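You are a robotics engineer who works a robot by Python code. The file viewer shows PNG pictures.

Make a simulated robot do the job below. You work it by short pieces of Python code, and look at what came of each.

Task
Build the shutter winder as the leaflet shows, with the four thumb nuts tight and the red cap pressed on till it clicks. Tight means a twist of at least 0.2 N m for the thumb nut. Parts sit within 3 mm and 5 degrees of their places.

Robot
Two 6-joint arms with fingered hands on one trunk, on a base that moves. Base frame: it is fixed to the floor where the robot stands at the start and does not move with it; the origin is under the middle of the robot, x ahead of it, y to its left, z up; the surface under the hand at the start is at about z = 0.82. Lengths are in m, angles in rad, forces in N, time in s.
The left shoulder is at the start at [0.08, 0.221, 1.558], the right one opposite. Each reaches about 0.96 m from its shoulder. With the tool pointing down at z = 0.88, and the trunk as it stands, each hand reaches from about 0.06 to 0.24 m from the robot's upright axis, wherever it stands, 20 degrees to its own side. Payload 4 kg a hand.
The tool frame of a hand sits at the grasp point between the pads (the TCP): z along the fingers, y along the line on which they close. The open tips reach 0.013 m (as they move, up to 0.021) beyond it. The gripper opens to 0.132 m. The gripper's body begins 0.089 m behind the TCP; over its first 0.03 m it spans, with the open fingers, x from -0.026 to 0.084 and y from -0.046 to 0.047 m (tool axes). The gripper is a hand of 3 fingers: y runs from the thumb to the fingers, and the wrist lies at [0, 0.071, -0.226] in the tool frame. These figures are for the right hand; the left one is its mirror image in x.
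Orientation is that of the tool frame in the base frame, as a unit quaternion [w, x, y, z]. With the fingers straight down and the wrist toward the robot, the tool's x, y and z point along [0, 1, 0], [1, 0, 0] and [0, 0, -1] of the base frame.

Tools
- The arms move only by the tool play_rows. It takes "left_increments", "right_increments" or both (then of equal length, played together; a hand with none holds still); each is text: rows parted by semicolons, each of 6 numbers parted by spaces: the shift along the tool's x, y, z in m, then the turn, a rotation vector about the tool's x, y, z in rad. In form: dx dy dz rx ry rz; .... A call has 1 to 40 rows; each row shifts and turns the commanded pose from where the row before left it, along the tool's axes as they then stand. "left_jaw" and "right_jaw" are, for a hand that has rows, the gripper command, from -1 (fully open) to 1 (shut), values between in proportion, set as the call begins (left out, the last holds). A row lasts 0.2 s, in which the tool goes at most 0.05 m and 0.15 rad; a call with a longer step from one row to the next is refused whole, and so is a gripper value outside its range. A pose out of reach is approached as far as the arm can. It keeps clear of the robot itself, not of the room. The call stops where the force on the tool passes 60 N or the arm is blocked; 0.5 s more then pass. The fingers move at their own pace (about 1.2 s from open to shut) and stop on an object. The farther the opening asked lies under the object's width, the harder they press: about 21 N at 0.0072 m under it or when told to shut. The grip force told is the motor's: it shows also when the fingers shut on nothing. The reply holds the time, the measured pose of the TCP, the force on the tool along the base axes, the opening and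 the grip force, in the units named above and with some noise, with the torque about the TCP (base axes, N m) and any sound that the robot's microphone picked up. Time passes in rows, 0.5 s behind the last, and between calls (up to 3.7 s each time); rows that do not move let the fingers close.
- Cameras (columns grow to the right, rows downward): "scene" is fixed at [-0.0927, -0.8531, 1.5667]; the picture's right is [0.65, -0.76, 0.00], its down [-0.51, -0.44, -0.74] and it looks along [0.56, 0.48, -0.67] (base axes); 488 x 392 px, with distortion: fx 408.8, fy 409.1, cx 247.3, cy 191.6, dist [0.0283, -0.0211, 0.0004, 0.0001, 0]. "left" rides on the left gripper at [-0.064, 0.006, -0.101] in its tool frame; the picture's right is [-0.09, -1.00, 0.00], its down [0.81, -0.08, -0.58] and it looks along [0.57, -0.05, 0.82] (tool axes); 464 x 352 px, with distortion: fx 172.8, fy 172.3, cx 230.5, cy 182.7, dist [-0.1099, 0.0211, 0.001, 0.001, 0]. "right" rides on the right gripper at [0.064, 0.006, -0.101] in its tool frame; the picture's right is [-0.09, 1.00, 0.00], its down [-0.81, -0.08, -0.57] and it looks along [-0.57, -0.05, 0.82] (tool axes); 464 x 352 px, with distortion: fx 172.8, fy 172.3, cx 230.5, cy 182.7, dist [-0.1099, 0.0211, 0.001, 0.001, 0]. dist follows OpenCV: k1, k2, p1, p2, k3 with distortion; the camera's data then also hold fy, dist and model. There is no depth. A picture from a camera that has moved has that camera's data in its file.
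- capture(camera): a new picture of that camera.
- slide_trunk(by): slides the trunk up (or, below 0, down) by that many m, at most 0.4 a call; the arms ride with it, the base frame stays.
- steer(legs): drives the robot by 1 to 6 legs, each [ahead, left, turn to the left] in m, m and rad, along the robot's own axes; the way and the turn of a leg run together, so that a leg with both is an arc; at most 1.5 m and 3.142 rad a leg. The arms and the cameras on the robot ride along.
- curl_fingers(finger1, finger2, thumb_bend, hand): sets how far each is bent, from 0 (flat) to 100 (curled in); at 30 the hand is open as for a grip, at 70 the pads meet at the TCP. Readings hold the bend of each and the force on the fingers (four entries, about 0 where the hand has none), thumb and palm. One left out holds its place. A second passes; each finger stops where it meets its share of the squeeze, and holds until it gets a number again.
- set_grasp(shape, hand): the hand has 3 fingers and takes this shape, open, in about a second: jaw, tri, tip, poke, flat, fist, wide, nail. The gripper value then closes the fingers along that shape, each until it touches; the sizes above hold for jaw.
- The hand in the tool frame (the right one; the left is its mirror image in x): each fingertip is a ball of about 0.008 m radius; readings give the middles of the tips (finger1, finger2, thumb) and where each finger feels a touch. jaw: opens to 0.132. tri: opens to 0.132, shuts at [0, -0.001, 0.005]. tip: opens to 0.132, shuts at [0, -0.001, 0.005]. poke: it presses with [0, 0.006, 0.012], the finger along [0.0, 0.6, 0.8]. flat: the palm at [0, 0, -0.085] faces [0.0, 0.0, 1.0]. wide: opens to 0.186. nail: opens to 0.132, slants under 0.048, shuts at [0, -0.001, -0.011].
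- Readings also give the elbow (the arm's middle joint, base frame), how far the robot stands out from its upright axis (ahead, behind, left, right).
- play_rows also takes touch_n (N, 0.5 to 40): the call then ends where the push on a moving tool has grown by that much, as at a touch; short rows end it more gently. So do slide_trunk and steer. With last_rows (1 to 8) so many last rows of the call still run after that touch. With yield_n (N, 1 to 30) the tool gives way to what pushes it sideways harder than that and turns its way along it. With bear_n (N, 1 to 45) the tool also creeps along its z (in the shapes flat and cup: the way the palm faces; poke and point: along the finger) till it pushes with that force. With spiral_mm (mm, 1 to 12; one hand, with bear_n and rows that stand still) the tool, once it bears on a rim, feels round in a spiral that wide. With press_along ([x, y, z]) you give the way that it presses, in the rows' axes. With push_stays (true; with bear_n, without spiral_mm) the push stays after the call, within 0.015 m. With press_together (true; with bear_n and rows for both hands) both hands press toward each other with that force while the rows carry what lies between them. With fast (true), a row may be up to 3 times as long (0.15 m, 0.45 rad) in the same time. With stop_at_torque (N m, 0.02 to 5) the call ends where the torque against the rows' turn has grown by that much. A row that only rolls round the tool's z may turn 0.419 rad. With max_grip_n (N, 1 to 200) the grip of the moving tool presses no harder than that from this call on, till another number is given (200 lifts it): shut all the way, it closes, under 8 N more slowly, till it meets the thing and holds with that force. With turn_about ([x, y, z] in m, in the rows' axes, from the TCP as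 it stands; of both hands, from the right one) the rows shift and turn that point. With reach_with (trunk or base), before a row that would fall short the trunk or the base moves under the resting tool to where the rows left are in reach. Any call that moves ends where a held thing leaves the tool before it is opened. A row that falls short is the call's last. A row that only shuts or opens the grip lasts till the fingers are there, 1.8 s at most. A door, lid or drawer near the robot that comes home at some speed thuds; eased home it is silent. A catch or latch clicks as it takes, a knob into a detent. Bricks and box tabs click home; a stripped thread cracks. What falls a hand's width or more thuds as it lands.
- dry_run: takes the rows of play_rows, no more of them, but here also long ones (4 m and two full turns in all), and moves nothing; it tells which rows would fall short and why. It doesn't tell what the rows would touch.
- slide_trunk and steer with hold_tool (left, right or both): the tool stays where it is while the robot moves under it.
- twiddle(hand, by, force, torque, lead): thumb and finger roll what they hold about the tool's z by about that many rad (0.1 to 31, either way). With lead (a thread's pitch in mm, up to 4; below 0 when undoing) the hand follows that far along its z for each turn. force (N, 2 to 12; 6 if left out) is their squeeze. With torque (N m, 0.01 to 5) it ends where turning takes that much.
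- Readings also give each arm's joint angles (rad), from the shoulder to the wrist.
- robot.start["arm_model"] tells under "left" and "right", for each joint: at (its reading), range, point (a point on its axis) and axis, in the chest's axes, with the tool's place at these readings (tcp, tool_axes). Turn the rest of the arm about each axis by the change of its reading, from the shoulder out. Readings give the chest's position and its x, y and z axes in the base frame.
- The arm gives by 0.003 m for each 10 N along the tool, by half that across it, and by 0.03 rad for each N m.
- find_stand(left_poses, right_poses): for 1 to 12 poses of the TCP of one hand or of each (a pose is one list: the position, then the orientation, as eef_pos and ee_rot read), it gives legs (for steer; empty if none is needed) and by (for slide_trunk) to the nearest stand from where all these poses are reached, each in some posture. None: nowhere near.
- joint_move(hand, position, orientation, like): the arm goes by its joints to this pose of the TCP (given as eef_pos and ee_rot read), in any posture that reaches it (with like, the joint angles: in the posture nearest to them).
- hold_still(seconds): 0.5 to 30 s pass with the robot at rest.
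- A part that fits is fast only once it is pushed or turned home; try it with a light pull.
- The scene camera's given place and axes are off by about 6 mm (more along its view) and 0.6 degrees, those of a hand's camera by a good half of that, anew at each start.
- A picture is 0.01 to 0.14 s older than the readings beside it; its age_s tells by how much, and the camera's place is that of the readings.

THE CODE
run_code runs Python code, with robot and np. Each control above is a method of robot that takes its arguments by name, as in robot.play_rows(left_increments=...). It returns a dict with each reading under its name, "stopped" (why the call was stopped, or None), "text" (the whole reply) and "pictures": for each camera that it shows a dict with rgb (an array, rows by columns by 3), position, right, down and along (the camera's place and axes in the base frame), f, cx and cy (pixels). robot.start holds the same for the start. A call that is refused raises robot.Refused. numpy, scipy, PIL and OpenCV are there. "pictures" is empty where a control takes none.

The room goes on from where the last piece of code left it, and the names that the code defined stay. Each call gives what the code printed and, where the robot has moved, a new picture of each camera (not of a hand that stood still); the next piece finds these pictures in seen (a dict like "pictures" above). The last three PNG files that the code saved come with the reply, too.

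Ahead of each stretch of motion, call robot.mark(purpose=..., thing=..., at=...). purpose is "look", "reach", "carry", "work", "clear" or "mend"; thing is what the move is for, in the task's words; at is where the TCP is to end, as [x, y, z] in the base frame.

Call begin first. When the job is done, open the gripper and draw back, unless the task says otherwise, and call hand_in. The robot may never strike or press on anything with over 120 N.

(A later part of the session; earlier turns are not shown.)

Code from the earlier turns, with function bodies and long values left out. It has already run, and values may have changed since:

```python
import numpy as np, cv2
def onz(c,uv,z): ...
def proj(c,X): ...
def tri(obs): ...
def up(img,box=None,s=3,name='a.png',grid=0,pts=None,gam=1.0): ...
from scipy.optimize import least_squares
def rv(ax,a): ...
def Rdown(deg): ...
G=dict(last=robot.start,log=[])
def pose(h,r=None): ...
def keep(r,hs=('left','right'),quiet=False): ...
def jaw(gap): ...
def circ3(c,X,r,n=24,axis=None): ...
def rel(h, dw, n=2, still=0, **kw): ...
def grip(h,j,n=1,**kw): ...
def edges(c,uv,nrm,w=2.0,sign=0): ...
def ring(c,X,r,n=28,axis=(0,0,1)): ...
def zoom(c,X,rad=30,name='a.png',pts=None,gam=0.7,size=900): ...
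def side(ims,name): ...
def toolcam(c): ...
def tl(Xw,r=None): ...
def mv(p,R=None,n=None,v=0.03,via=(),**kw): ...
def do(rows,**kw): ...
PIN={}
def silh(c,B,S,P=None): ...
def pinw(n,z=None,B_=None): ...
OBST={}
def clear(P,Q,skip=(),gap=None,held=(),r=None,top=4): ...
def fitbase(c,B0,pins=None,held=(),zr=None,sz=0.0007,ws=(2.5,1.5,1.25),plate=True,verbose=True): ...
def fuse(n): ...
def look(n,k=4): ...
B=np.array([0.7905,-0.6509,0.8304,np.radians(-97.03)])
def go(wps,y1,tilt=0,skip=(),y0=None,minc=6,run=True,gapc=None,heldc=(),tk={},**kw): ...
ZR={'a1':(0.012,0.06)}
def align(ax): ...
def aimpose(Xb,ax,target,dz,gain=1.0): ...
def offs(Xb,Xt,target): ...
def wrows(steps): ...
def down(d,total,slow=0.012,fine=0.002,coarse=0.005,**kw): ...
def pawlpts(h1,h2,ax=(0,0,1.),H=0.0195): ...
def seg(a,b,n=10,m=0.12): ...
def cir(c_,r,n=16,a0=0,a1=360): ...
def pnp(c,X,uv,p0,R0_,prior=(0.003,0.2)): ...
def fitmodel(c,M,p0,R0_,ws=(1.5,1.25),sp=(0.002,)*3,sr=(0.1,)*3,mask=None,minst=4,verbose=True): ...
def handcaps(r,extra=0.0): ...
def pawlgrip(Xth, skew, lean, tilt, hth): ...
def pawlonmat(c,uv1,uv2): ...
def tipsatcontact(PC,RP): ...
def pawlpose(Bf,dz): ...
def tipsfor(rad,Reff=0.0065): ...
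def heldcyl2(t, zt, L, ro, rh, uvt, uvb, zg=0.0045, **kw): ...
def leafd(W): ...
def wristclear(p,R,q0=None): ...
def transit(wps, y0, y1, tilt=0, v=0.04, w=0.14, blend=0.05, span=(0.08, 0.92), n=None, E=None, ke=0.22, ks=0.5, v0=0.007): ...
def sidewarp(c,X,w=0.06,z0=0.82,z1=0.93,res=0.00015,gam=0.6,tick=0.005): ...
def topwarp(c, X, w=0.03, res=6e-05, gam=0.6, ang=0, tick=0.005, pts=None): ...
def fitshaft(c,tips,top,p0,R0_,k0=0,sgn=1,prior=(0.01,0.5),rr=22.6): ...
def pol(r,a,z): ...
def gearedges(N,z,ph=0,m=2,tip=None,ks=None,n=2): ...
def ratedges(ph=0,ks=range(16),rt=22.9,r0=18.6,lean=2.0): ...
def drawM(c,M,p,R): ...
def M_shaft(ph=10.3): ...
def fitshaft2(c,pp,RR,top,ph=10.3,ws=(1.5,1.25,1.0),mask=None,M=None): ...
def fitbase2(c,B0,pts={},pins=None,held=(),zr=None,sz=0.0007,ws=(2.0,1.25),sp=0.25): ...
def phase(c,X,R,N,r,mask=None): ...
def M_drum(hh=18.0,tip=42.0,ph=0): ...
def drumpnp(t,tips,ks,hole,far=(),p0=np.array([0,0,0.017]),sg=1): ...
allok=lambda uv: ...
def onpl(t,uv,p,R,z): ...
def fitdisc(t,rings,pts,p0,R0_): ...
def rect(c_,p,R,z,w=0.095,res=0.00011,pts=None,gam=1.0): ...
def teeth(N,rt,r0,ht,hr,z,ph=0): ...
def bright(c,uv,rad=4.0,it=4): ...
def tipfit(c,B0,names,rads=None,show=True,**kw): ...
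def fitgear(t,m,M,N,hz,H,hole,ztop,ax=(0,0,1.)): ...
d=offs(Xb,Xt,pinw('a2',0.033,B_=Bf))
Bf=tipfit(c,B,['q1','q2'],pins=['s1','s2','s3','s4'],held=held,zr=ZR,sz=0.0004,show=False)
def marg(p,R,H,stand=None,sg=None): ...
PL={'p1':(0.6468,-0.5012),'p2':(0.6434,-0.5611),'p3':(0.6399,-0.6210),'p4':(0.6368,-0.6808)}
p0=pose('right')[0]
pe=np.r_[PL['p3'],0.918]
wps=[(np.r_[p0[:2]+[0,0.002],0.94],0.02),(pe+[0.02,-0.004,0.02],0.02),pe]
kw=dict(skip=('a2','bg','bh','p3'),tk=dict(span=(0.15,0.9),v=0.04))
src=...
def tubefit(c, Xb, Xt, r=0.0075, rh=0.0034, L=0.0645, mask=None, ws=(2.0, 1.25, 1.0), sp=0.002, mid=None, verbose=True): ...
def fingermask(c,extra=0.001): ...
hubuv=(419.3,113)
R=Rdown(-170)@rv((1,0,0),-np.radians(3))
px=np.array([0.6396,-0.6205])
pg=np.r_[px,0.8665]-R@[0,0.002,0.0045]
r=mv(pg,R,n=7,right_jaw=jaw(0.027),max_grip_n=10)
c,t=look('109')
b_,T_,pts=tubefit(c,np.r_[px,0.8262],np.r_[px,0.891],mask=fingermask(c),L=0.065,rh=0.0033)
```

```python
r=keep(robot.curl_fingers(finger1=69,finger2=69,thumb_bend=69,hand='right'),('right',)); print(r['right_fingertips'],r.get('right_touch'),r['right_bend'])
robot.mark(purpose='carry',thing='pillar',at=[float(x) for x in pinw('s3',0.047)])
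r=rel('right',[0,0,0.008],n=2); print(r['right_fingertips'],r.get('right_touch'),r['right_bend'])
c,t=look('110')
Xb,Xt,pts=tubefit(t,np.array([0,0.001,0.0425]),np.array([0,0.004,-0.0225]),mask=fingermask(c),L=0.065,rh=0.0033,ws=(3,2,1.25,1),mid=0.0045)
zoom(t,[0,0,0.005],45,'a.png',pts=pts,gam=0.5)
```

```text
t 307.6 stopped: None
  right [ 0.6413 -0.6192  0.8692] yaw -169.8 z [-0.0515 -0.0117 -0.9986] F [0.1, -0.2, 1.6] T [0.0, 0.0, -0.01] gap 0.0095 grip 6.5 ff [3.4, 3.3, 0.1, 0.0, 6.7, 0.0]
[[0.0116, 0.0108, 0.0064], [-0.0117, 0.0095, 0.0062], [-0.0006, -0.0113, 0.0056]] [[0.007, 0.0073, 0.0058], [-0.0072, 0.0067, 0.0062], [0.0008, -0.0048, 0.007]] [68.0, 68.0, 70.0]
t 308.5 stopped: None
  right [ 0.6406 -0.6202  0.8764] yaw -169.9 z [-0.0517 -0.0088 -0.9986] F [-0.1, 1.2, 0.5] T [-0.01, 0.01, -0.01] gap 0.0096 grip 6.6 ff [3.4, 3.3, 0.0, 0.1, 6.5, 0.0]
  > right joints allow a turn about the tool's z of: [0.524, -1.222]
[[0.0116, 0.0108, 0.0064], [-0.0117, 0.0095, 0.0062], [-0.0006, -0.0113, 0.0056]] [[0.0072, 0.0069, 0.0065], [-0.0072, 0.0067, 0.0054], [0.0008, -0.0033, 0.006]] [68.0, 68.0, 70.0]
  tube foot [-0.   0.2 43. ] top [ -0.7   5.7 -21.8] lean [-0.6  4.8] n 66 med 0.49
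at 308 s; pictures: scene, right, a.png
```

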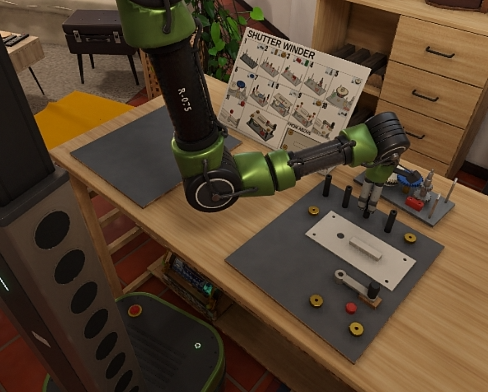

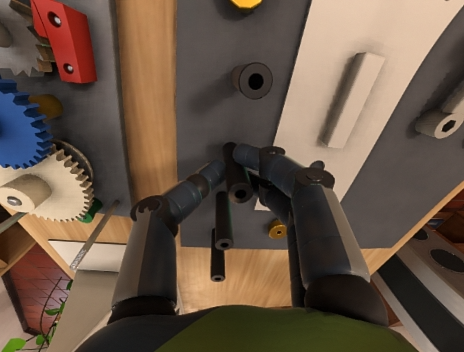

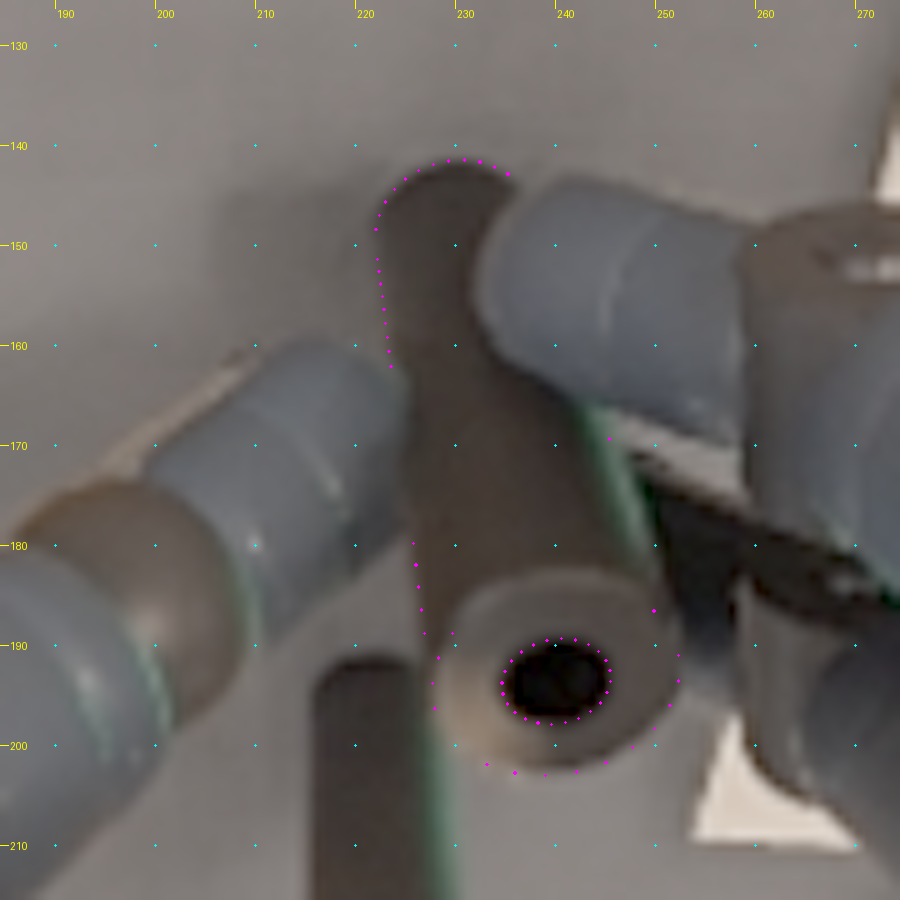

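```python
def carry_pillar(src_,n,yaw,name,via=(),hover=0.008,E1=None):
    global Xb,Xt,c,t,d,Bf
    E1=rv((1,0,0),-np.radians(3.5)) if E1 is None else E1; R=Rdown(yaw)@E1; p0=pose('right')[0]
    ax=E1.T@[0,0,1.]; Xm=Xt+(Xb-Xt)*(0.006-Xt[2])/(Xb[2]-Xt[2]); Xb_=Xm+ax*np.linalg.norm(Xb-Xm)
    p=pinw(n)+[0,0,hover]-R@Xb_; OBST.pop(src_,None)
    u=(p-p0)[:2]; u/=np.linalg.norm(u)
    wps=[(np.r_[p0[:2]+0.025*u,0.955],0.04)]+list(via)+[(np.r_[p[:2]-0.002*u,p[2]+0.016],0.012),p]
    r=go(wps,yaw,skip=(n,),heldc=[(Xb_-[0,0,0.007],0.008),(Xb_-[0,0,0.02],0.008)],tk=dict(span=(0.1,0.85),E=E1,v=0.035))
    print(r['right_fingertips'],r.get('right_touch'))
    c,t=look(name)
    Xb,Xt,pts=tubefit(t,Xb,Xt,mask=fingermask(c),L=0.065,rh=0.0033,ws=(3,2,1.25,1),mid=0.006)
    return pts
pts=carry_pillar('p3','s3',-170,'111',via=[(np.array([0.76,-0.725,0.975]),0.05)])
held=[(Xt,Xb,0.009)]
ZR.update(s1=(0.045,0.066),s2=(0.045,0.066),s3=(0.003,0.066),s4=(0.003,0.066))
Bf,pts2=fitbase(c,B,held=held,zr=ZR,pins=['s3','s4'])
d=offs(Xb,Xt,pinw('s3',B_=Bf))
S=[('s3',sd,z) for z in np.arange(0,0.081,0.004) for sd in (-1,1)]
zoom(t,[0,0,0.03],50,'a.png',pts=np.vstack([pts,proj(c,silh(c,Bf,S))]),gam=0.5)
up(c,None,2,'b.png',pts=pts2)
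```

```text
clear [('table', 5.3), ('sh3', 24.0), ('sh2', 25.2), ('p4', 26.2), ('s4', 27.5)]
  check right rows 15 minmargin 0.52 endmargin 0.71 maxerr 0.0000 maxdq 0.12 q [ 0.81  0.73  0.    0.93  0.47 -1.22  2.29]
t 312.6 stopped: None
  right [ 0.8228 -0.75    0.9624] yaw -169.8 z [-0.0655 -0.013  -0.9978] F [-0.3, 0.4, -0.1] T [-0.03, -0.03, 0.0] gap 0.0095 grip 7.1 ff [3.7, 3.3, 0.0, 0.0, 6.3, 0.0]
  > right joints allow a turn about the tool's z of: [0.524, -0.873]
  err right [ 0.5257 -0.1461  1.1057] mm [-0.1209  0.3131  0.2294] deg
[[0.0116, 0.0108, 0.0064], [-0.0117, 0.0095, 0.0062], [-0.0006, -0.0113, 0.0056]] [[0.0062, 0.0067, 0.0057], [-0.0075, 0.0063, 0.0067], [0.0009, -0.0046, 0.0058]]
  tube foot [-0.1 -0.2 43. ] top [ -0.7   5.8 -21.7] lean [-0.6  5.3] n 70 med 0.45
  base [ 0.7909 -0.6507  0.8304] -96.85 d [ 0.4  0.2 -0. ] sd [0.59 0.38 0.7 ] n 75 med 0.44
  target - foot mm [-1.   0.5 -9.6] lean deg [ 1.6 -0.4]
at 313 s; pictures: scene, right, a.png, b.png
```

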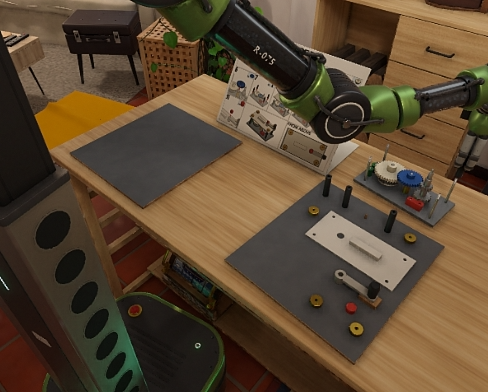

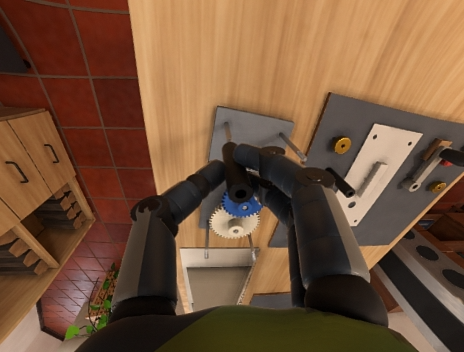

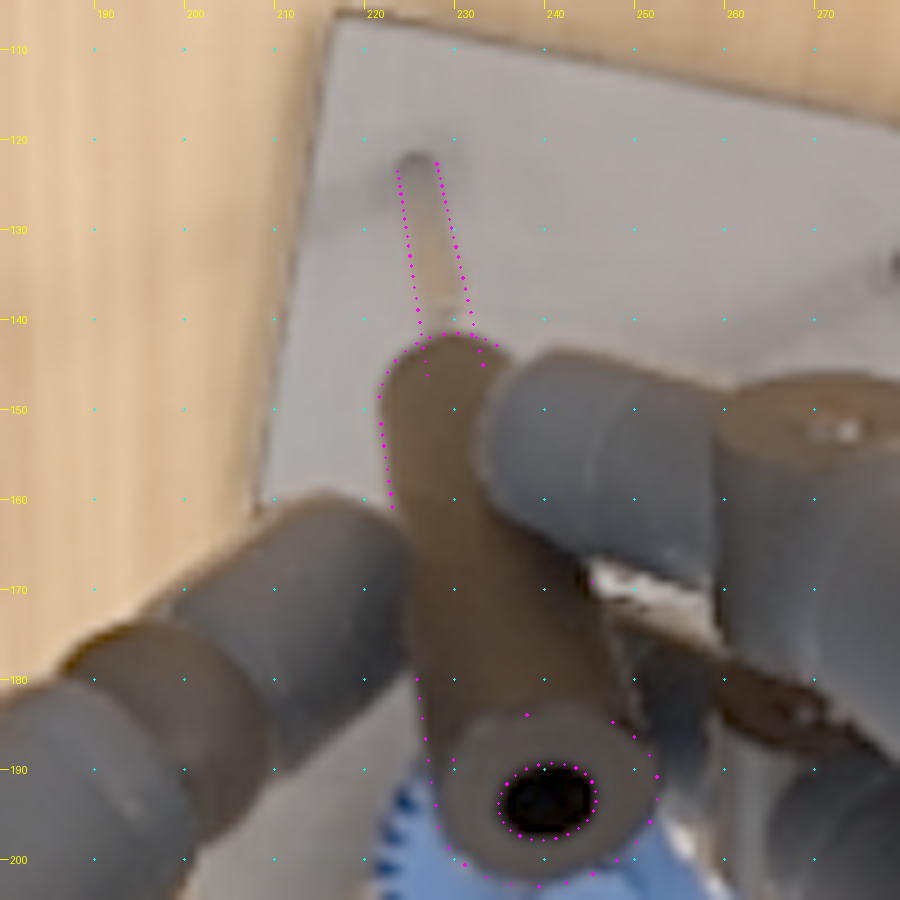

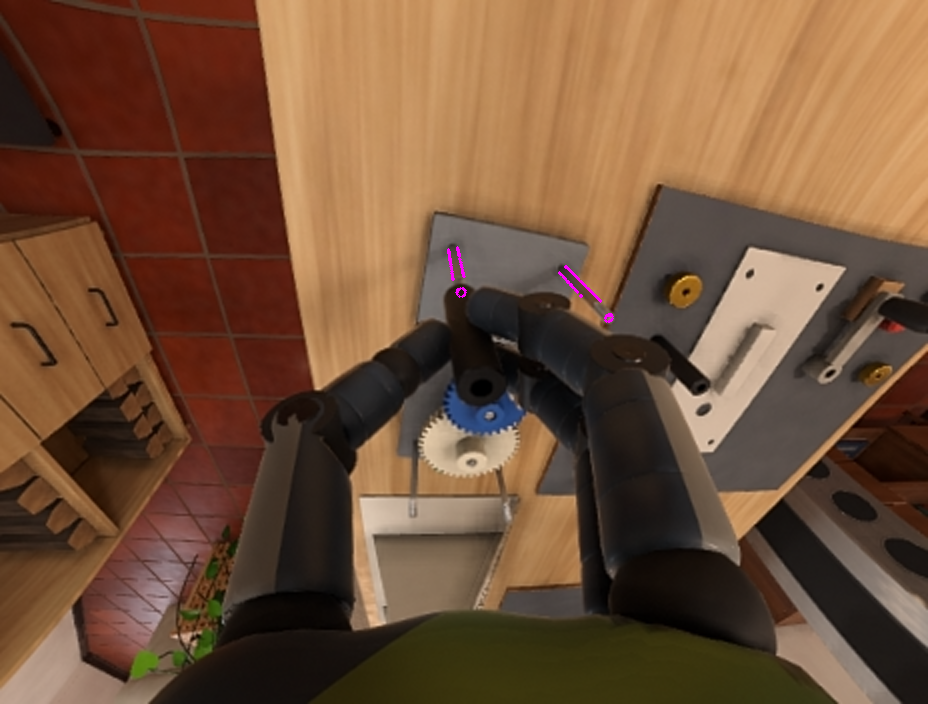

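```python
p2,R2=aimpose(Xb,Xb-Xt,pinw('s3',B_=Bf),0.003)
r=mv(p2,R2,n=3)
c,t=look('112')
Xb,Xt,pts=tubefit(t,Xb,Xt,mask=fingermask(c),L=0.065,rh=0.0033,ws=(1.5,1.25,1),mid=0.006)
Bf=tipfit(c,B,['a2','s4','s1','s2'],pins=['s1','s2','s3','s4'],held=held,zr=ZR,sz=0.0007,sp=0.4)
d=offs(Xb,Xt,pinw('s3',B_=Bf))
zoom(t,[0,0,0.05],35,'b.png',pts=np.vstack([pts,proj(c,silh(c,Bf,S)),ring(c,pinw('s3',0,Bf),0.003,12)]),gam=0.8)
```

```text
check right rows 3 minmargin 0.71 endmargin 0.71 maxerr 0.0000 maxdq 0.06 q [ 0.81  0.76  0.    0.87  0.45 -1.22  2.29]
t 313.5 stopped: None
  right [ 0.8233 -0.7489  0.9556] yaw -169.8 z [-0.0819 -0.0044 -0.9966] F [0.1, 0.3, -0.5] T [0.02, 0.0, 0.04] gap 0.0095 grip 6.4 ff [3.6, 3.3, 0.0, 0.0, 6.3, 0.0]
  > right joints allow a turn about the tool's z of: [0.524, -0.698]
  err right [ 0.2259  0.7296 -0.6466] mm [ 0.0845 -0.6012 -0.0863] deg
  tube foot [-0.  -0.1 42.9] top [ -0.7   5.8 -21.8] lean [-0.6  5.2] n 72 med 0.59
  base [ 0.7909 -0.651   0.8282] -97.21 d [ 0.4 -0.1 -2.2] sd [0.14 0.2  0.34] n 103 res [[-0.3, -0.5], [-0.4, -0.3], [0.0, 1.9], [2.1, 0.5]]
  target - foot mm [-1.3 -0.7 -4.3] lean deg [0.5 0. ]
at 314 s; pictures: scene, right, a.png, b.png
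```

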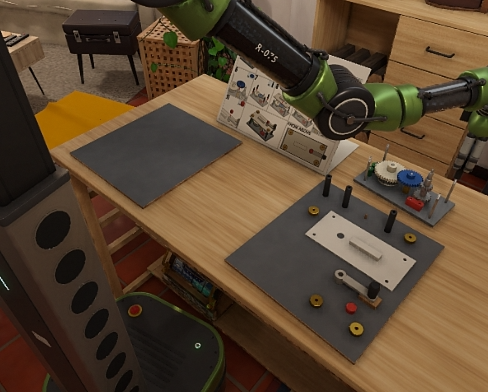

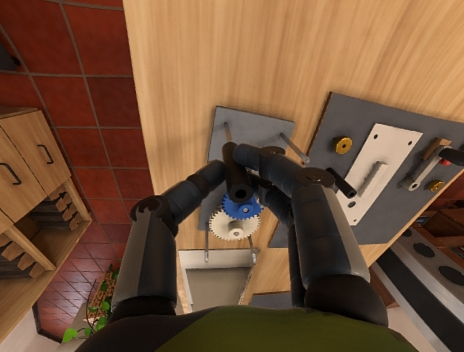

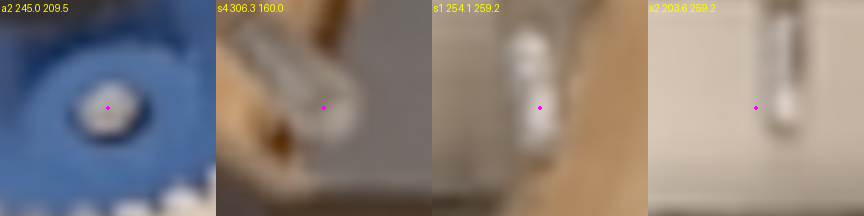

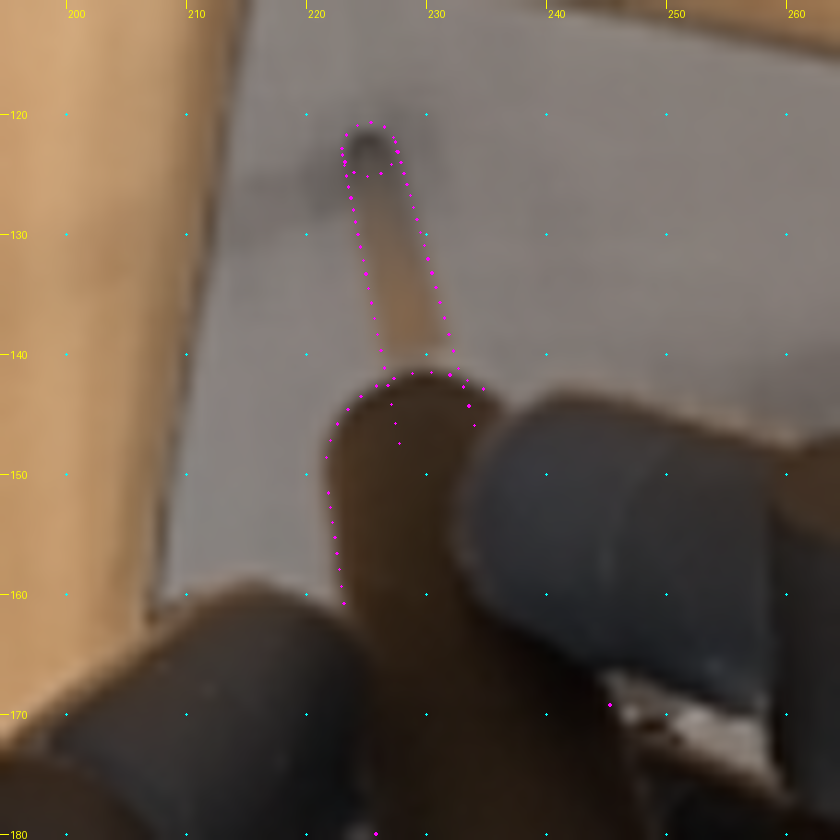

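```python
Bf=fitbase2(c,B,{'a2':(245.0,209.5),'s4':(306.3,160.2),(0.095,0.04,0):(224.9,123.5)},pins=['s1','s2','s3','s4'],held=held,zr=ZR,sz=0.0007,sp=0.3)
d=offs(Xb,Xt,pinw('s3',B_=Bf)); d0=offs(Xb,Xt,pinw('s3'))
```

```text
base [ 0.7907 -0.6509  0.8294] -97.08 d [ 0.2  0.  -1. ] sd [0.14 0.18 0.37] n 102 res [[-0.1, 0.2], [0.1, 0.1], [0.4, -0.1]]
  target - foot mm [-1.3 -0.4 -3. ] lean deg [0.5 0. ]
  target - foot mm [-1.4 -0.4 -2.1] lean deg [0.5 0. ]
at 314 s; pictures: none, as the robot has not moved
```

```python
r=rel('right',[-0.0013,-0.0004,-0.0005],n=1,still=1)
c,t=look('113')
Bf=tipfit(c,B,['a2','s4'],pins=['s1','s2','s3','s4'],held=held,zr=ZR,sz=0.0007,sp=0.3,show=False)
d=offs(Xb,Xt,pinw('s3',B_=Bf))
```

```text
t 314.3 stopped: None
  right [ 0.8217 -0.7506  0.9537] yaw -169.8 z [-0.0804 -0.0057 -0.9967] F [-0.3, -0.2, 0.0] T [0.01, -0.02, -0.01] gap 0.0095 grip 6.6 ff [3.8, 3.2, 0.0, 0.0, 6.3, 0.1]
  > right joints allow a turn about the tool's z of: [0.524, -0.698]
  base [ 0.7913 -0.6505  0.8285] -97.1 d [ 0.8  0.4 -1.9] sd [0.15 0.2  0.38] n 99 res [[-0.2, -0.2], [1.1, -0.0]]
  target - foot mm [ 0.2  0.5 -3.6] lean deg [ 0.6 -0. ]
at 314 s; pictures: scene
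```

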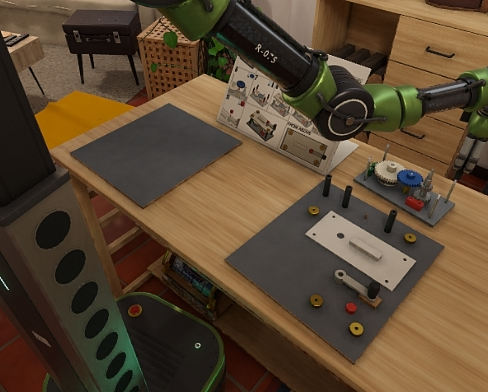

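```python
r=do(wrows([(0,0.0002,-0.001),(0,0,-0.0015),(0,0,-0.002),(0,0,-0.003),(0,0,-0.0035)]),touch_n=2)
c,t=look('114')
Xb2,Xt2,pts=tubefit(t,Xb,Xt,mask=fingermask(c),L=0.065,rh=0.0033,ws=(3,2,1.25,1),mid=0.006)
d=offs(Xb2,Xt2,pinw('s3'))
zoom(t,[0,0,0.02],45,'b.png',pts=pts,gam=0.6)
```

```text
t 315.7 stopped: None
  right [ 0.822  -0.7512  0.9454] yaw -169.8 z [-0.0832 -0.006  -0.9965] F [0.7, -0.4, 0.3] T [0.01, 0.0, -0.01] gap 0.0095 grip 6.4 ff [3.7, 3.3, 0.0, 0.0, 6.2, 0.0]
  > right joints allow a turn about the tool's z of: [0.524, -0.698]
  tube foot [-0.1 -0.2 43.2] top [ -0.9   5.8 -21.5] lean [-0.7  5.2] n 70 med 0.46
  target - foot mm [0.4 1.1 8.4] lean deg [ 0.5 -0.1]
at 316 s; pictures: scene, right, b.png
```

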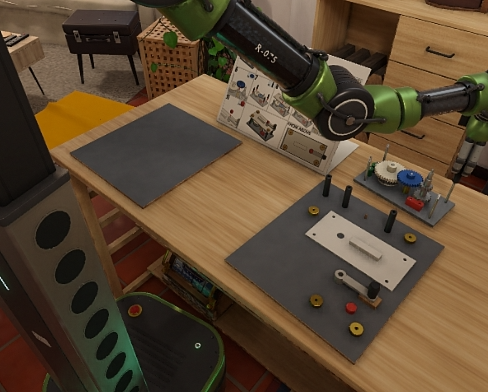

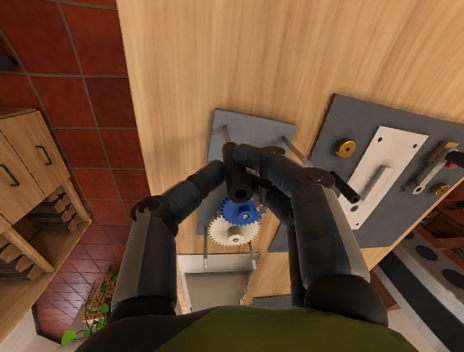

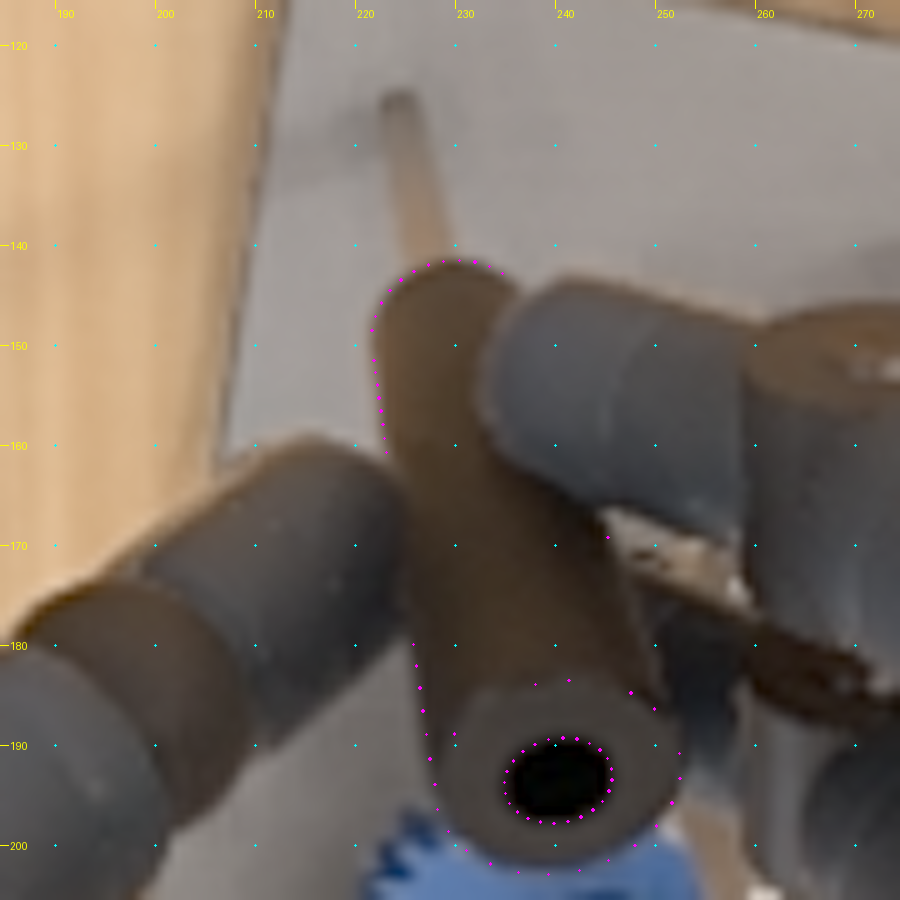

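```python
def slide_pillar(n,left,name,d=(0,0)):
    global c,t
    p,R=pose('right'); tot=(p+R@Xb)[2]-B[2]-left
    print(clear([p-[0,0,tot]],[R],skip=(n,),top=2),clear([p-[0,0,tot]],[R],skip=(n,),gap=0.026,top=2))
    k=int(np.ceil(tot/0.009)); S=[(d[0]/k,d[1]/k,-tot/k)]*k
    r=do(wrows(S),touch_n=4); p1,R1=pose('right'); print('foot above plate',((p1+R1@Xb)[2]-B[2])*1000)
    if r['stopped'] and (p1+R1@Xb)[2]-B[2]>left+0.006: return
    robot.mark(purpose='clear',thing='pillar',at=[float(x) for x in p1+[0,0,0.07]])
    r=grip('right',jaw(0.026),2)
    c,t=look(name)
    b_,T_,pts=tubefit(c,pinw(n,0),pinw(n,0.0645),mask=fingermask(c),L=0.065,rh=0.0033,ws=(3,2,1.25,1)); print('top above plate',(T_-pinw(n,0))*1000)
    zoom(c,pinw(n,0.045),50,'b.png',pts=np.vstack([ring(c,pinw(n,0.0645),0.0075),ring(c,pinw(n),0.0025,10),ring(c,pinw(n,0),0.0075)]),gam=0.6)
    w_=pinw(n); OBST['pl'+n]=(w_[0],w_[1],0.0075,0.83,0.895)
slide_pillar('s3',0.001,'115',d=(0.0003,0.0007))
```

```text
[('sh4', 20.8), ('sh5', 25.3)] [('sh4', 22.0), ('sh5', 23.9)]
t 319.2 stopped: None
  right [ 0.8213 -0.7482  0.8737] yaw -169.8 z [-0.0832 -0.006  -0.9965] F [1.0, -0.1, 0.1] T [-0.02, 0.0, 0.0] gap 0.0099 grip 5.3 ff [3.3, 2.0, 0.0, 0.1, 4.8, 0.0]
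  > right joints allow a turn about the tool's z of: [0.524, -0.175]
foot above plate 0.4895976006407121
t 320.6 stopped: None
  right [ 0.8203 -0.7472  0.8726] yaw -169.8 z [-0.0898 -0.0109 -0.9959] F [-0.5, -0.3, 0.2] T [0.01, 0.02, -0.03] gap 0.0265 grip 0.1 ff [0.0, 0.0, 0.1, 0.0, 0.1, 0.0]
  > right joints allow a turn about the tool's z of: [0.524, -0.175]
  tube foot [ 818.  -748.6  831.1] top [ 818.1 -749.   896.1] lean [ 0.1 -0.3] n 96 med 0.5
top above plate [-0.5032  1.1174 65.7424]
at 321 s; pictures: scene, right, b.png
```

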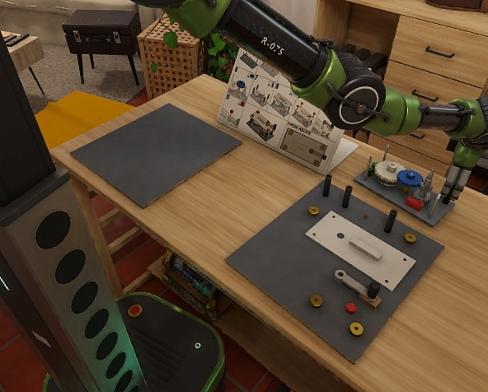

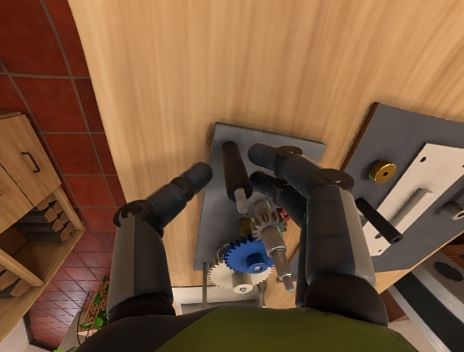

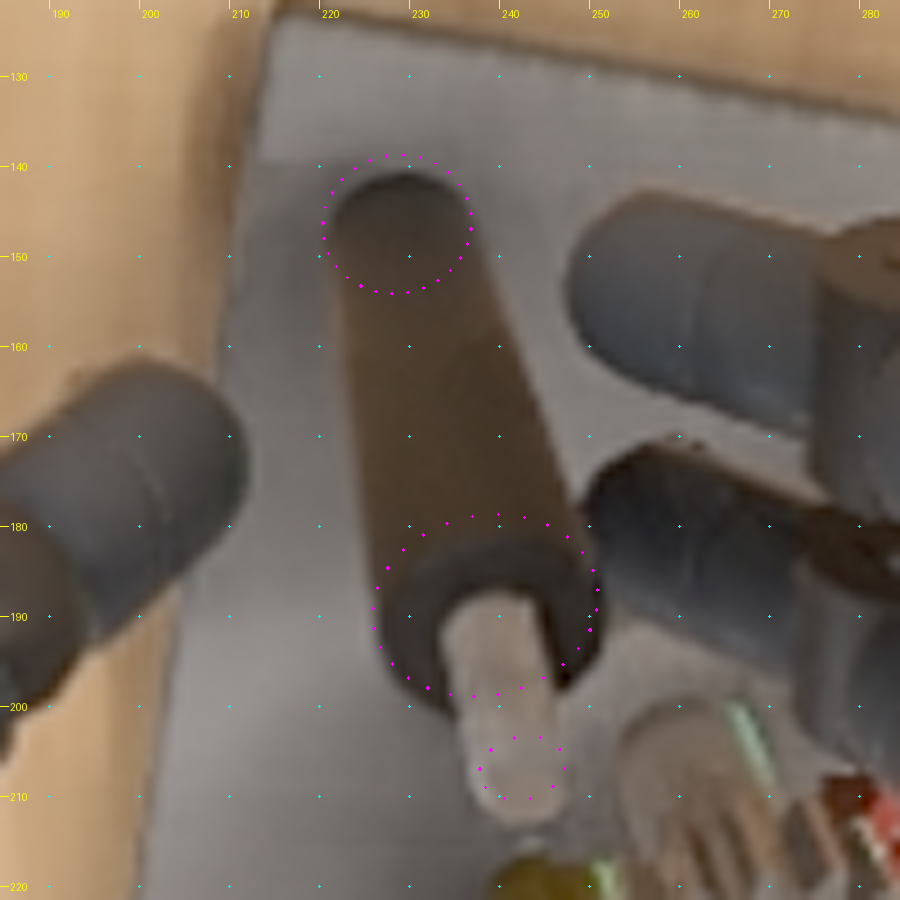

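```python
def reach_pillar(pn,name,skip=(),via=(),lift=0.955,yaw=-170):
    global c,t
    R=Rdown(yaw)@rv((1,0,0),-np.radians(3.5)); p0=pose('right')[0]; px=np.array(PL[pn])
    pg=np.r_[px,0.8665]-R@[0,0.002,0.0045]
    wps=[(np.r_[p0[:2],lift],0.015)]+list(via)+[(np.r_[pg[:2]+[0.004,0],0.935],0.015),pg]
    robot.mark(purpose='reach',thing='pillar',at=[float(x) for x in pg])
    r=go(wps,yaw,skip=(pn,)+tuple(skip),tk=dict(span=(0.15,0.8),E=rv((1,0,0),-np.radians(3.5)),v=0.04),minc=4)
    c,t=look(name)
    b_,T_,pts=tubefit(c,np.r_[px,0.8262],np.r_[px,0.891],mask=fingermask(c),L=0.065,rh=0.0033,ws=(4,2,1.25,1))
    zoom(c,T_-[0,0,0.03],45,'a.png',pts=pts,gam=0.5)
    Tz=onz(c,proj(c,T_),0.891); m_=tl(np.r_[Tz[:2],0.8665]); print('pillar in hand',np.round(m_*1000,1)); return m_
m_=reach_pillar('p4','116',skip=('s3','pls3'))
```

```text
clear [('sh3', 14.5), ('sh4', 18.0), ('sh2', 18.6), ('sh5', 22.0), ('s4', 24.6)]
  check right rows 15 minmargin 0.50 endmargin 0.68 maxerr 0.0000 maxdq 0.23 q [ 0.92  0.14  0.    1.59  0.5  -1.33  2.22]
t 324.0 stopped: None
  right [ 0.6394 -0.6815  0.8724] yaw -169.9 z [-0.0591 -0.0052 -0.9982] F [0.0, -1.2, 0.5] T [-0.01, 0.0, 0.02] gap 0.0265 grip 0.1 ff [0.0, 0.0, 0.1, 0.1, 0.0, 0.1]
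  > right joints allow a turn about the tool's z of: [0.698, -1.222]
  err right [ 0.3635 -1.0944  1.5305] mm [ 0.3129 -0.0554  0.0568] deg
  tube foot [ 636.7 -681.   827.8] top [ 636.7 -681.7  892.8] lean [-0.  -0.6] n 103 med 0.51
pillar in hand [-2.   2.7  5.8]
at 324 s; pictures: scene, right, a.png
```

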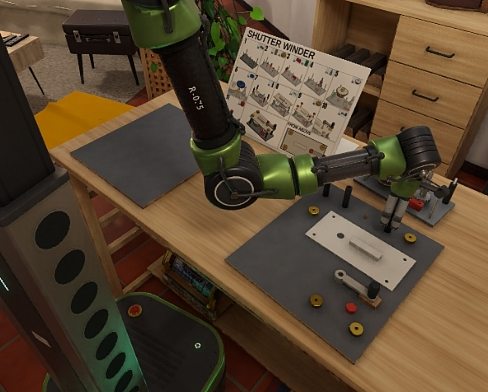

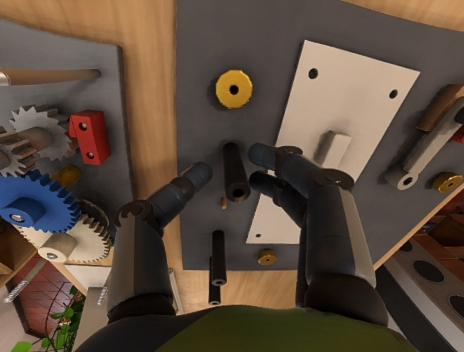

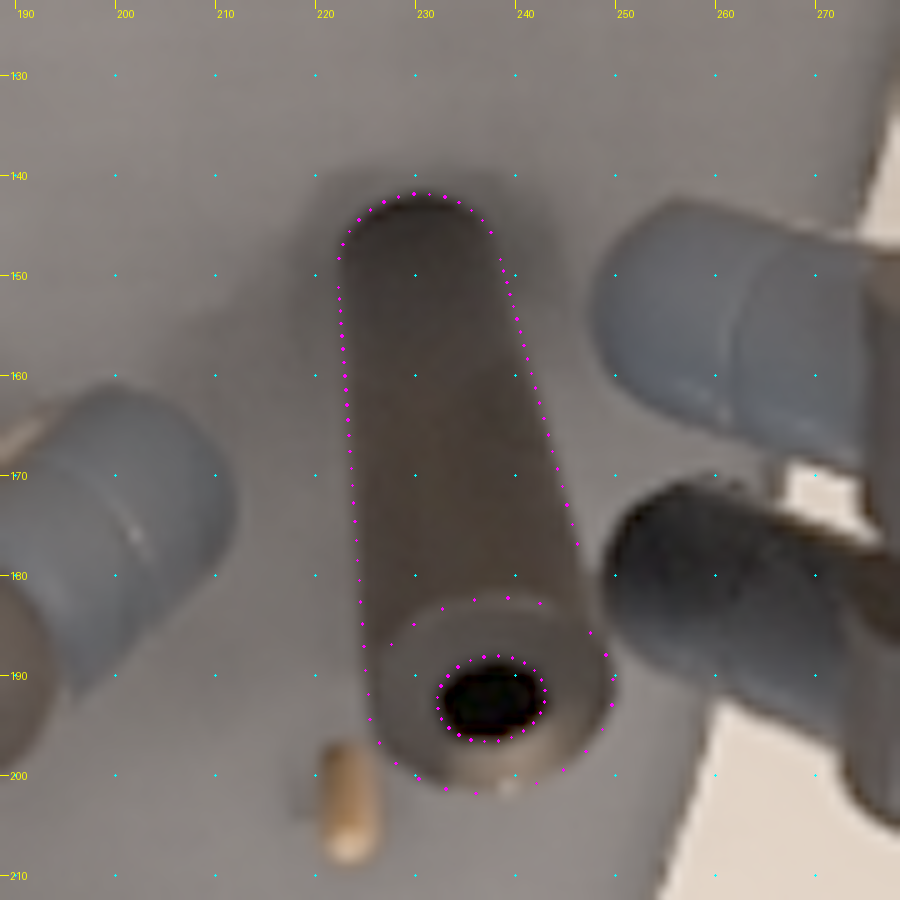

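```python
def take_pillar(n,dx,name):
    global c,t,Xb,Xt
    if abs(dx)>0.0008: do('%.5f 0 0 0 0 0'%dx)
    r=keep(robot.curl_fingers(finger1=69,finger2=69,thumb_bend=69,hand='right'),('right',)); print(r['right_fingertips'],r.get('right_touch'),r['right_bend'])
    robot.mark(purpose='carry',thing='pillar',at=[float(x) for x in pinw(n,0.044)])
    r=rel('right',[0,0,0.02],n=3); print(r['right_fingertips'],r.get('right_touch'),r['right_bend'])
    c,t=look(name)
    Xb,Xt,pts=tubefit(t,np.array([0,0.0005,0.0435]),np.array([-0.0005,0.005,-0.0215]),mask=fingermask(c),L=0.065,rh=0.0033,ws=(4,2,1.25,1),mid=0.006)
    zoom(t,[0,0,0.005],45,'a.png',pts=pts,gam=0.5)
take_pillar('s4',-0.0013,'117')
```

```text
t 324.5 stopped: None
  right [ 0.64   -0.6801  0.8721] yaw -169.8 z [-0.0591 -0.0053 -0.9982] F [-0.4, -0.5, 0.3] T [0.0, -0.02, -0.02] gap 0.0265 grip 0.1 ff [0.0, 0.0, 0.0, 0.0, 0.1, 0.0]
  > right joints allow a turn about the tool's z of: [0.698, -1.222]
t 326.0 stopped: None
  right [ 0.64   -0.6799  0.8721] yaw -169.8 z [-0.0591 -0.0053 -0.9982] F [0.2, 0.3, 0.0] T [0.04, -0.03, 0.0] gap 0.0102 grip 5.4 ff [2.4, 3.1, 0.1, 0.0, 5.4, 0.0]
[[0.0115, 0.0094, 0.005], [-0.0117, 0.0094, 0.0051], [-0.0003, -0.0119, 0.0052]] [[0.0071, 0.0055, 0.0046], [-0.0073, 0.0049, 0.0062], [0.0008, -0.0061, 0.0053]] [69.0, 69.0, 69.0]
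t 327.8 stopped: None
  right [ 0.6397 -0.6803  0.8906] yaw -169.8 z [-0.0591 -0.0053 -0.9982] F [0.2, -0.1, -0.7] T [0.01, 0.03, 0.0] gap 0.0095 grip 6.7 ff [3.4, 4.2, 0.0, 0.1, 7.1, 0.1]
  > right joints allow a turn about the tool's z of: [0.698, -1.047]
[[0.0115, 0.0094, 0.005], [-0.0117, 0.0094, 0.0051], [-0.0003, -0.0119, 0.0052]] [[0.0071, 0.0063, 0.0053], [-0.0069, 0.007, 0.0053], [-0.0005, -0.0047, 0.0051]] [69.0, 69.0, 69.0]
  tube foot [-0.1  1.7 44.5] top [ -0.3   2.7 -20.5] lean [-0.2  0.9] n 69 med 0.38
at 328 s; pictures: scene, right, a.png
```

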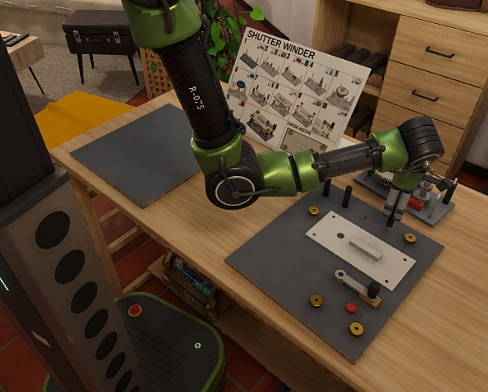

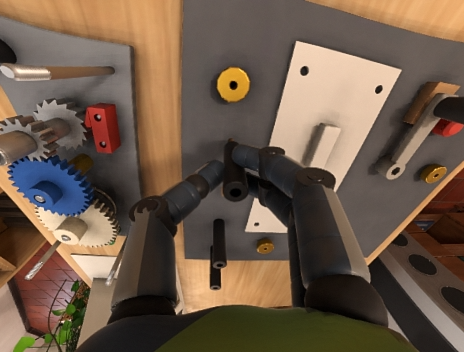

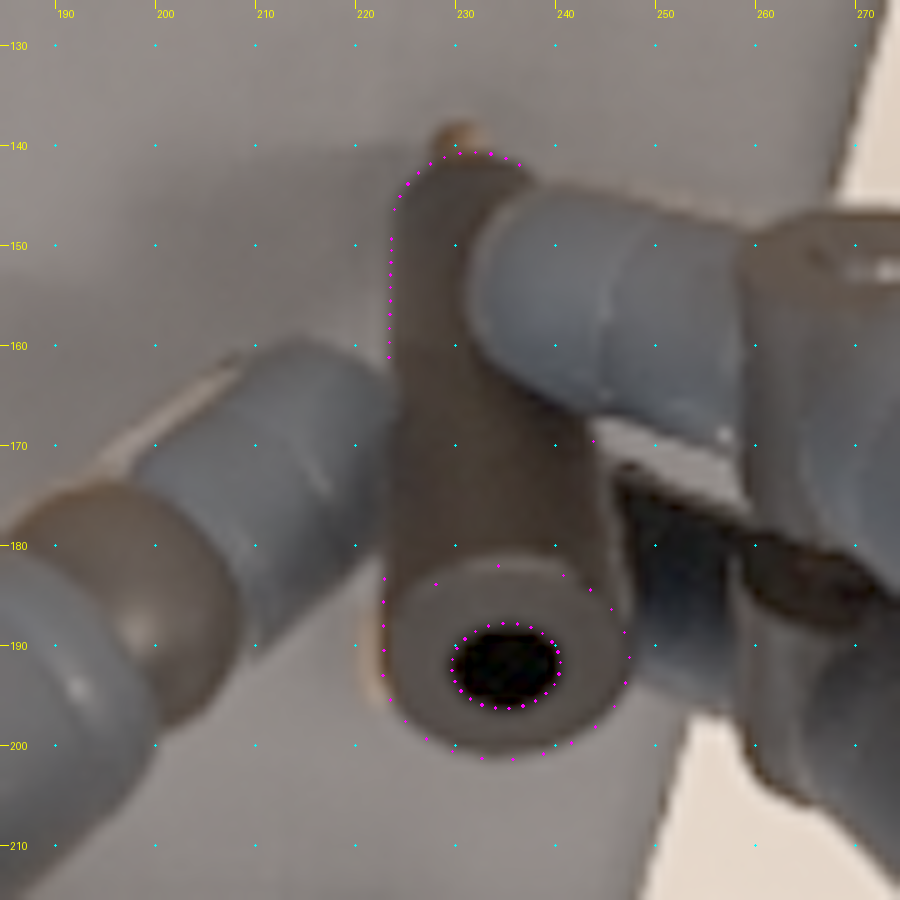

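```python
print(tri([(fuse('116R'),(223.4,206.6)),(fuse('117R'),(223.8,193.6))]))
pts=carry_pillar('p4','s4',-177,'118',E1=align(Xb-Xt),hover=0.007)
held=[(Xt,Xb,0.009)]
ZR['s3']=(0.066,0.078); PIN['sh']=[0.048,0,0.1025,0.0028]
Bf=tipfit(c,B,['q2'],pins=['s4','s3','s1'],held=held,zr=ZR,sz=0.0005,sp=0.3)
d=offs(Xb,Xt,pinw('s4',B_=Bf)); d0=offs(Xb,Xt,pinw('s4'))
S=[('s4',sd,z) for z in np.arange(0,0.081,0.004) for sd in (-1,1)]
zoom(t,[0,0,0.05],35,'b.png',pts=np.vstack([pts,proj(c,silh(c,Bf,S)),ring(c,pinw('s4',0,Bf),0.003,12)]),gam=0.8)
```

```text
(array([ 0.6406, -0.629 ,  0.8485]), [array([0.21, 0.01]), array([-0.19, -0.01])])
  clear [('table', 18.7), ('n2', 32.1), ('sh3', 44.9), ('sh2', 47.9), ('sh1', 50.4)]
  check right rows 11 minmargin 0.54 endmargin 0.59 maxerr 0.0000 maxdq 0.06 q [ 0.89  0.46  0.    1.39  0.45 -1.34  2.41]
t 330.3 stopped: None
  right [ 0.7378 -0.7413  0.9613] yaw -176.9 z [-0.017   0.0024 -0.9999] F [1.3, -0.5, -0.5] T [-0.01, 0.01, 0.04] gap 0.0095 grip 7.6 ff [3.7, 4.2, 0.1, 0.0, 7.1, 0.0]
  > right joints allow a turn about the tool's z of: [0.524, -1.396]
  err right [-3.7567 -0.9458 -0.5898] mm [0.0077 0.0768 0.0788] deg
[[0.0115, 0.0094, 0.005], [-0.0117, 0.0094, 0.0051], [-0.0003, -0.0119, 0.0052]] [[0.0072, 0.006, 0.0051], [-0.0069, 0.0066, 0.0049], [-0.0006, -0.0046, 0.0051]]
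  tube foot [-0.2  1.5 45.1] top [ -0.7   2.8 -19.9] lean [-0.4  1.1] n 66 med 0.55
  base [ 0.7891 -0.651   0.8302] -96.93 d [-1.4 -0.1 -0.2] sd [0.14 0.28 0.46] n 59 res [[-0.1, 0.2]]
  target - foot mm [ 2.   1.3 -5.9] lean deg [ 0.1 -0.2]
  target - foot mm [ 3.3  1.5 -5.8] lean deg [ 0.1 -0.2]
at 330 s; pictures: scene, right, a.png, b.png
```

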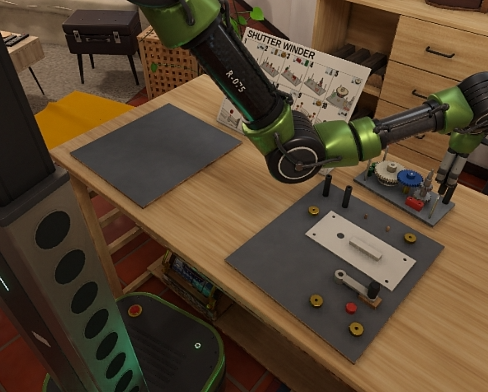

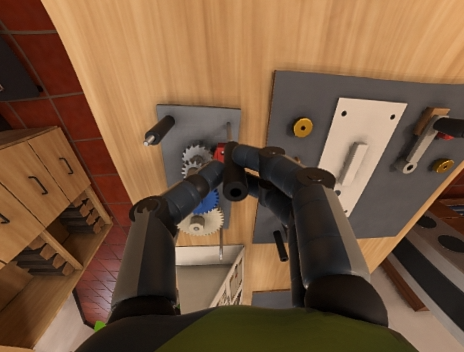

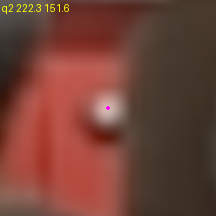

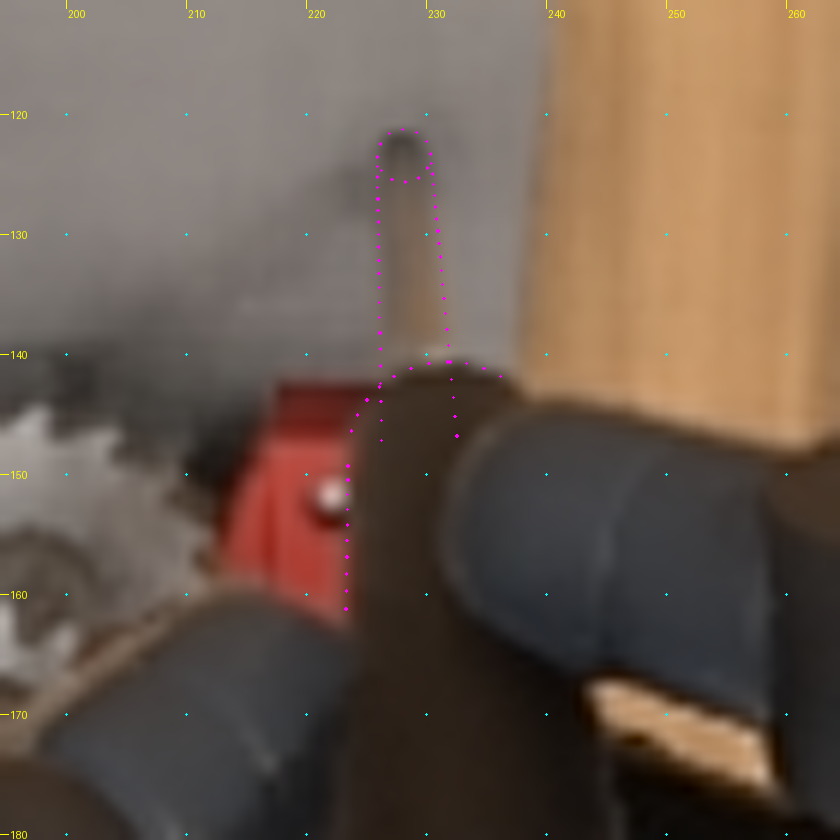

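```python
def trim(n,name,tips,pins,dz=0.0028,move=True):
    global c,t,Xb,Xt,Bf,d
    if move: r=rel('right',d+[0,0,dz] if d[2]<-dz else d*[1,1,0],n=1,still=1)
    c,t=look(name)
    Xb,Xt,pts=tubefit(t,Xb,Xt,mask=fingermask(c),L=0.065,rh=0.0033,ws=(1.5,1.25,1),mid=0.006)
    Bf=tipfit(c,B,tips,pins=pins,held=[(Xt,Xb,0.009)],zr=ZR,sz=0.0005,sp=0.3,show=False) if tips else fitbase2(c,B,{},pins,[(Xt,Xb,0.009)],ZR,sz=0.0005)
    d=offs(Xb,Xt,pinw(n,B_=Bf)); d0=offs(Xb,Xt,pinw(n))
    S=[(n,sd,z) for z in np.arange(0,0.081,0.004) for sd in (-1,1)]
    zoom(t,[0,0,0.05],35,'b.png',pts=np.vstack([pts,proj(c,silh(c,Bf,S)),ring(c,pinw(n,0,Bf),0.003,12)]),gam=0.8)
trim('s4','119',['s3'],['s4','s3','s1'])
```

```text
t 331.2 stopped: None
  right [ 0.7428 -0.741   0.9586] yaw -177.1 z [-0.017   0.0024 -0.9999] F [1.0, 0.2, -0.6] T [0.01, -0.02, -0.01] gap 0.0095 grip 7.0 ff [3.7, 4.2, 0.0, 0.0, 7.2, 0.0]
  > right joints allow a turn about the tool's z of: [0.524, -1.396]
  tube foot [-0.2  1.8 45. ] top [ -0.5   2.8 -20. ] lean [-0.3  0.9] n 65 med 0.6
  base [ 0.7916 -0.6516  0.8293] -97.05 d [ 1.1 -0.7 -1.1] sd [0.15 0.21 0.39] n 58 res [[-0.6, 0.4]]
  target - foot mm [-0.3 -0.1 -3.9] lean deg [-0.1 -0.2]
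  target - foot mm [-1.4  0.6 -2.8] lean deg [-0.1 -0.2]
at 331 s; pictures: scene, b.png
```

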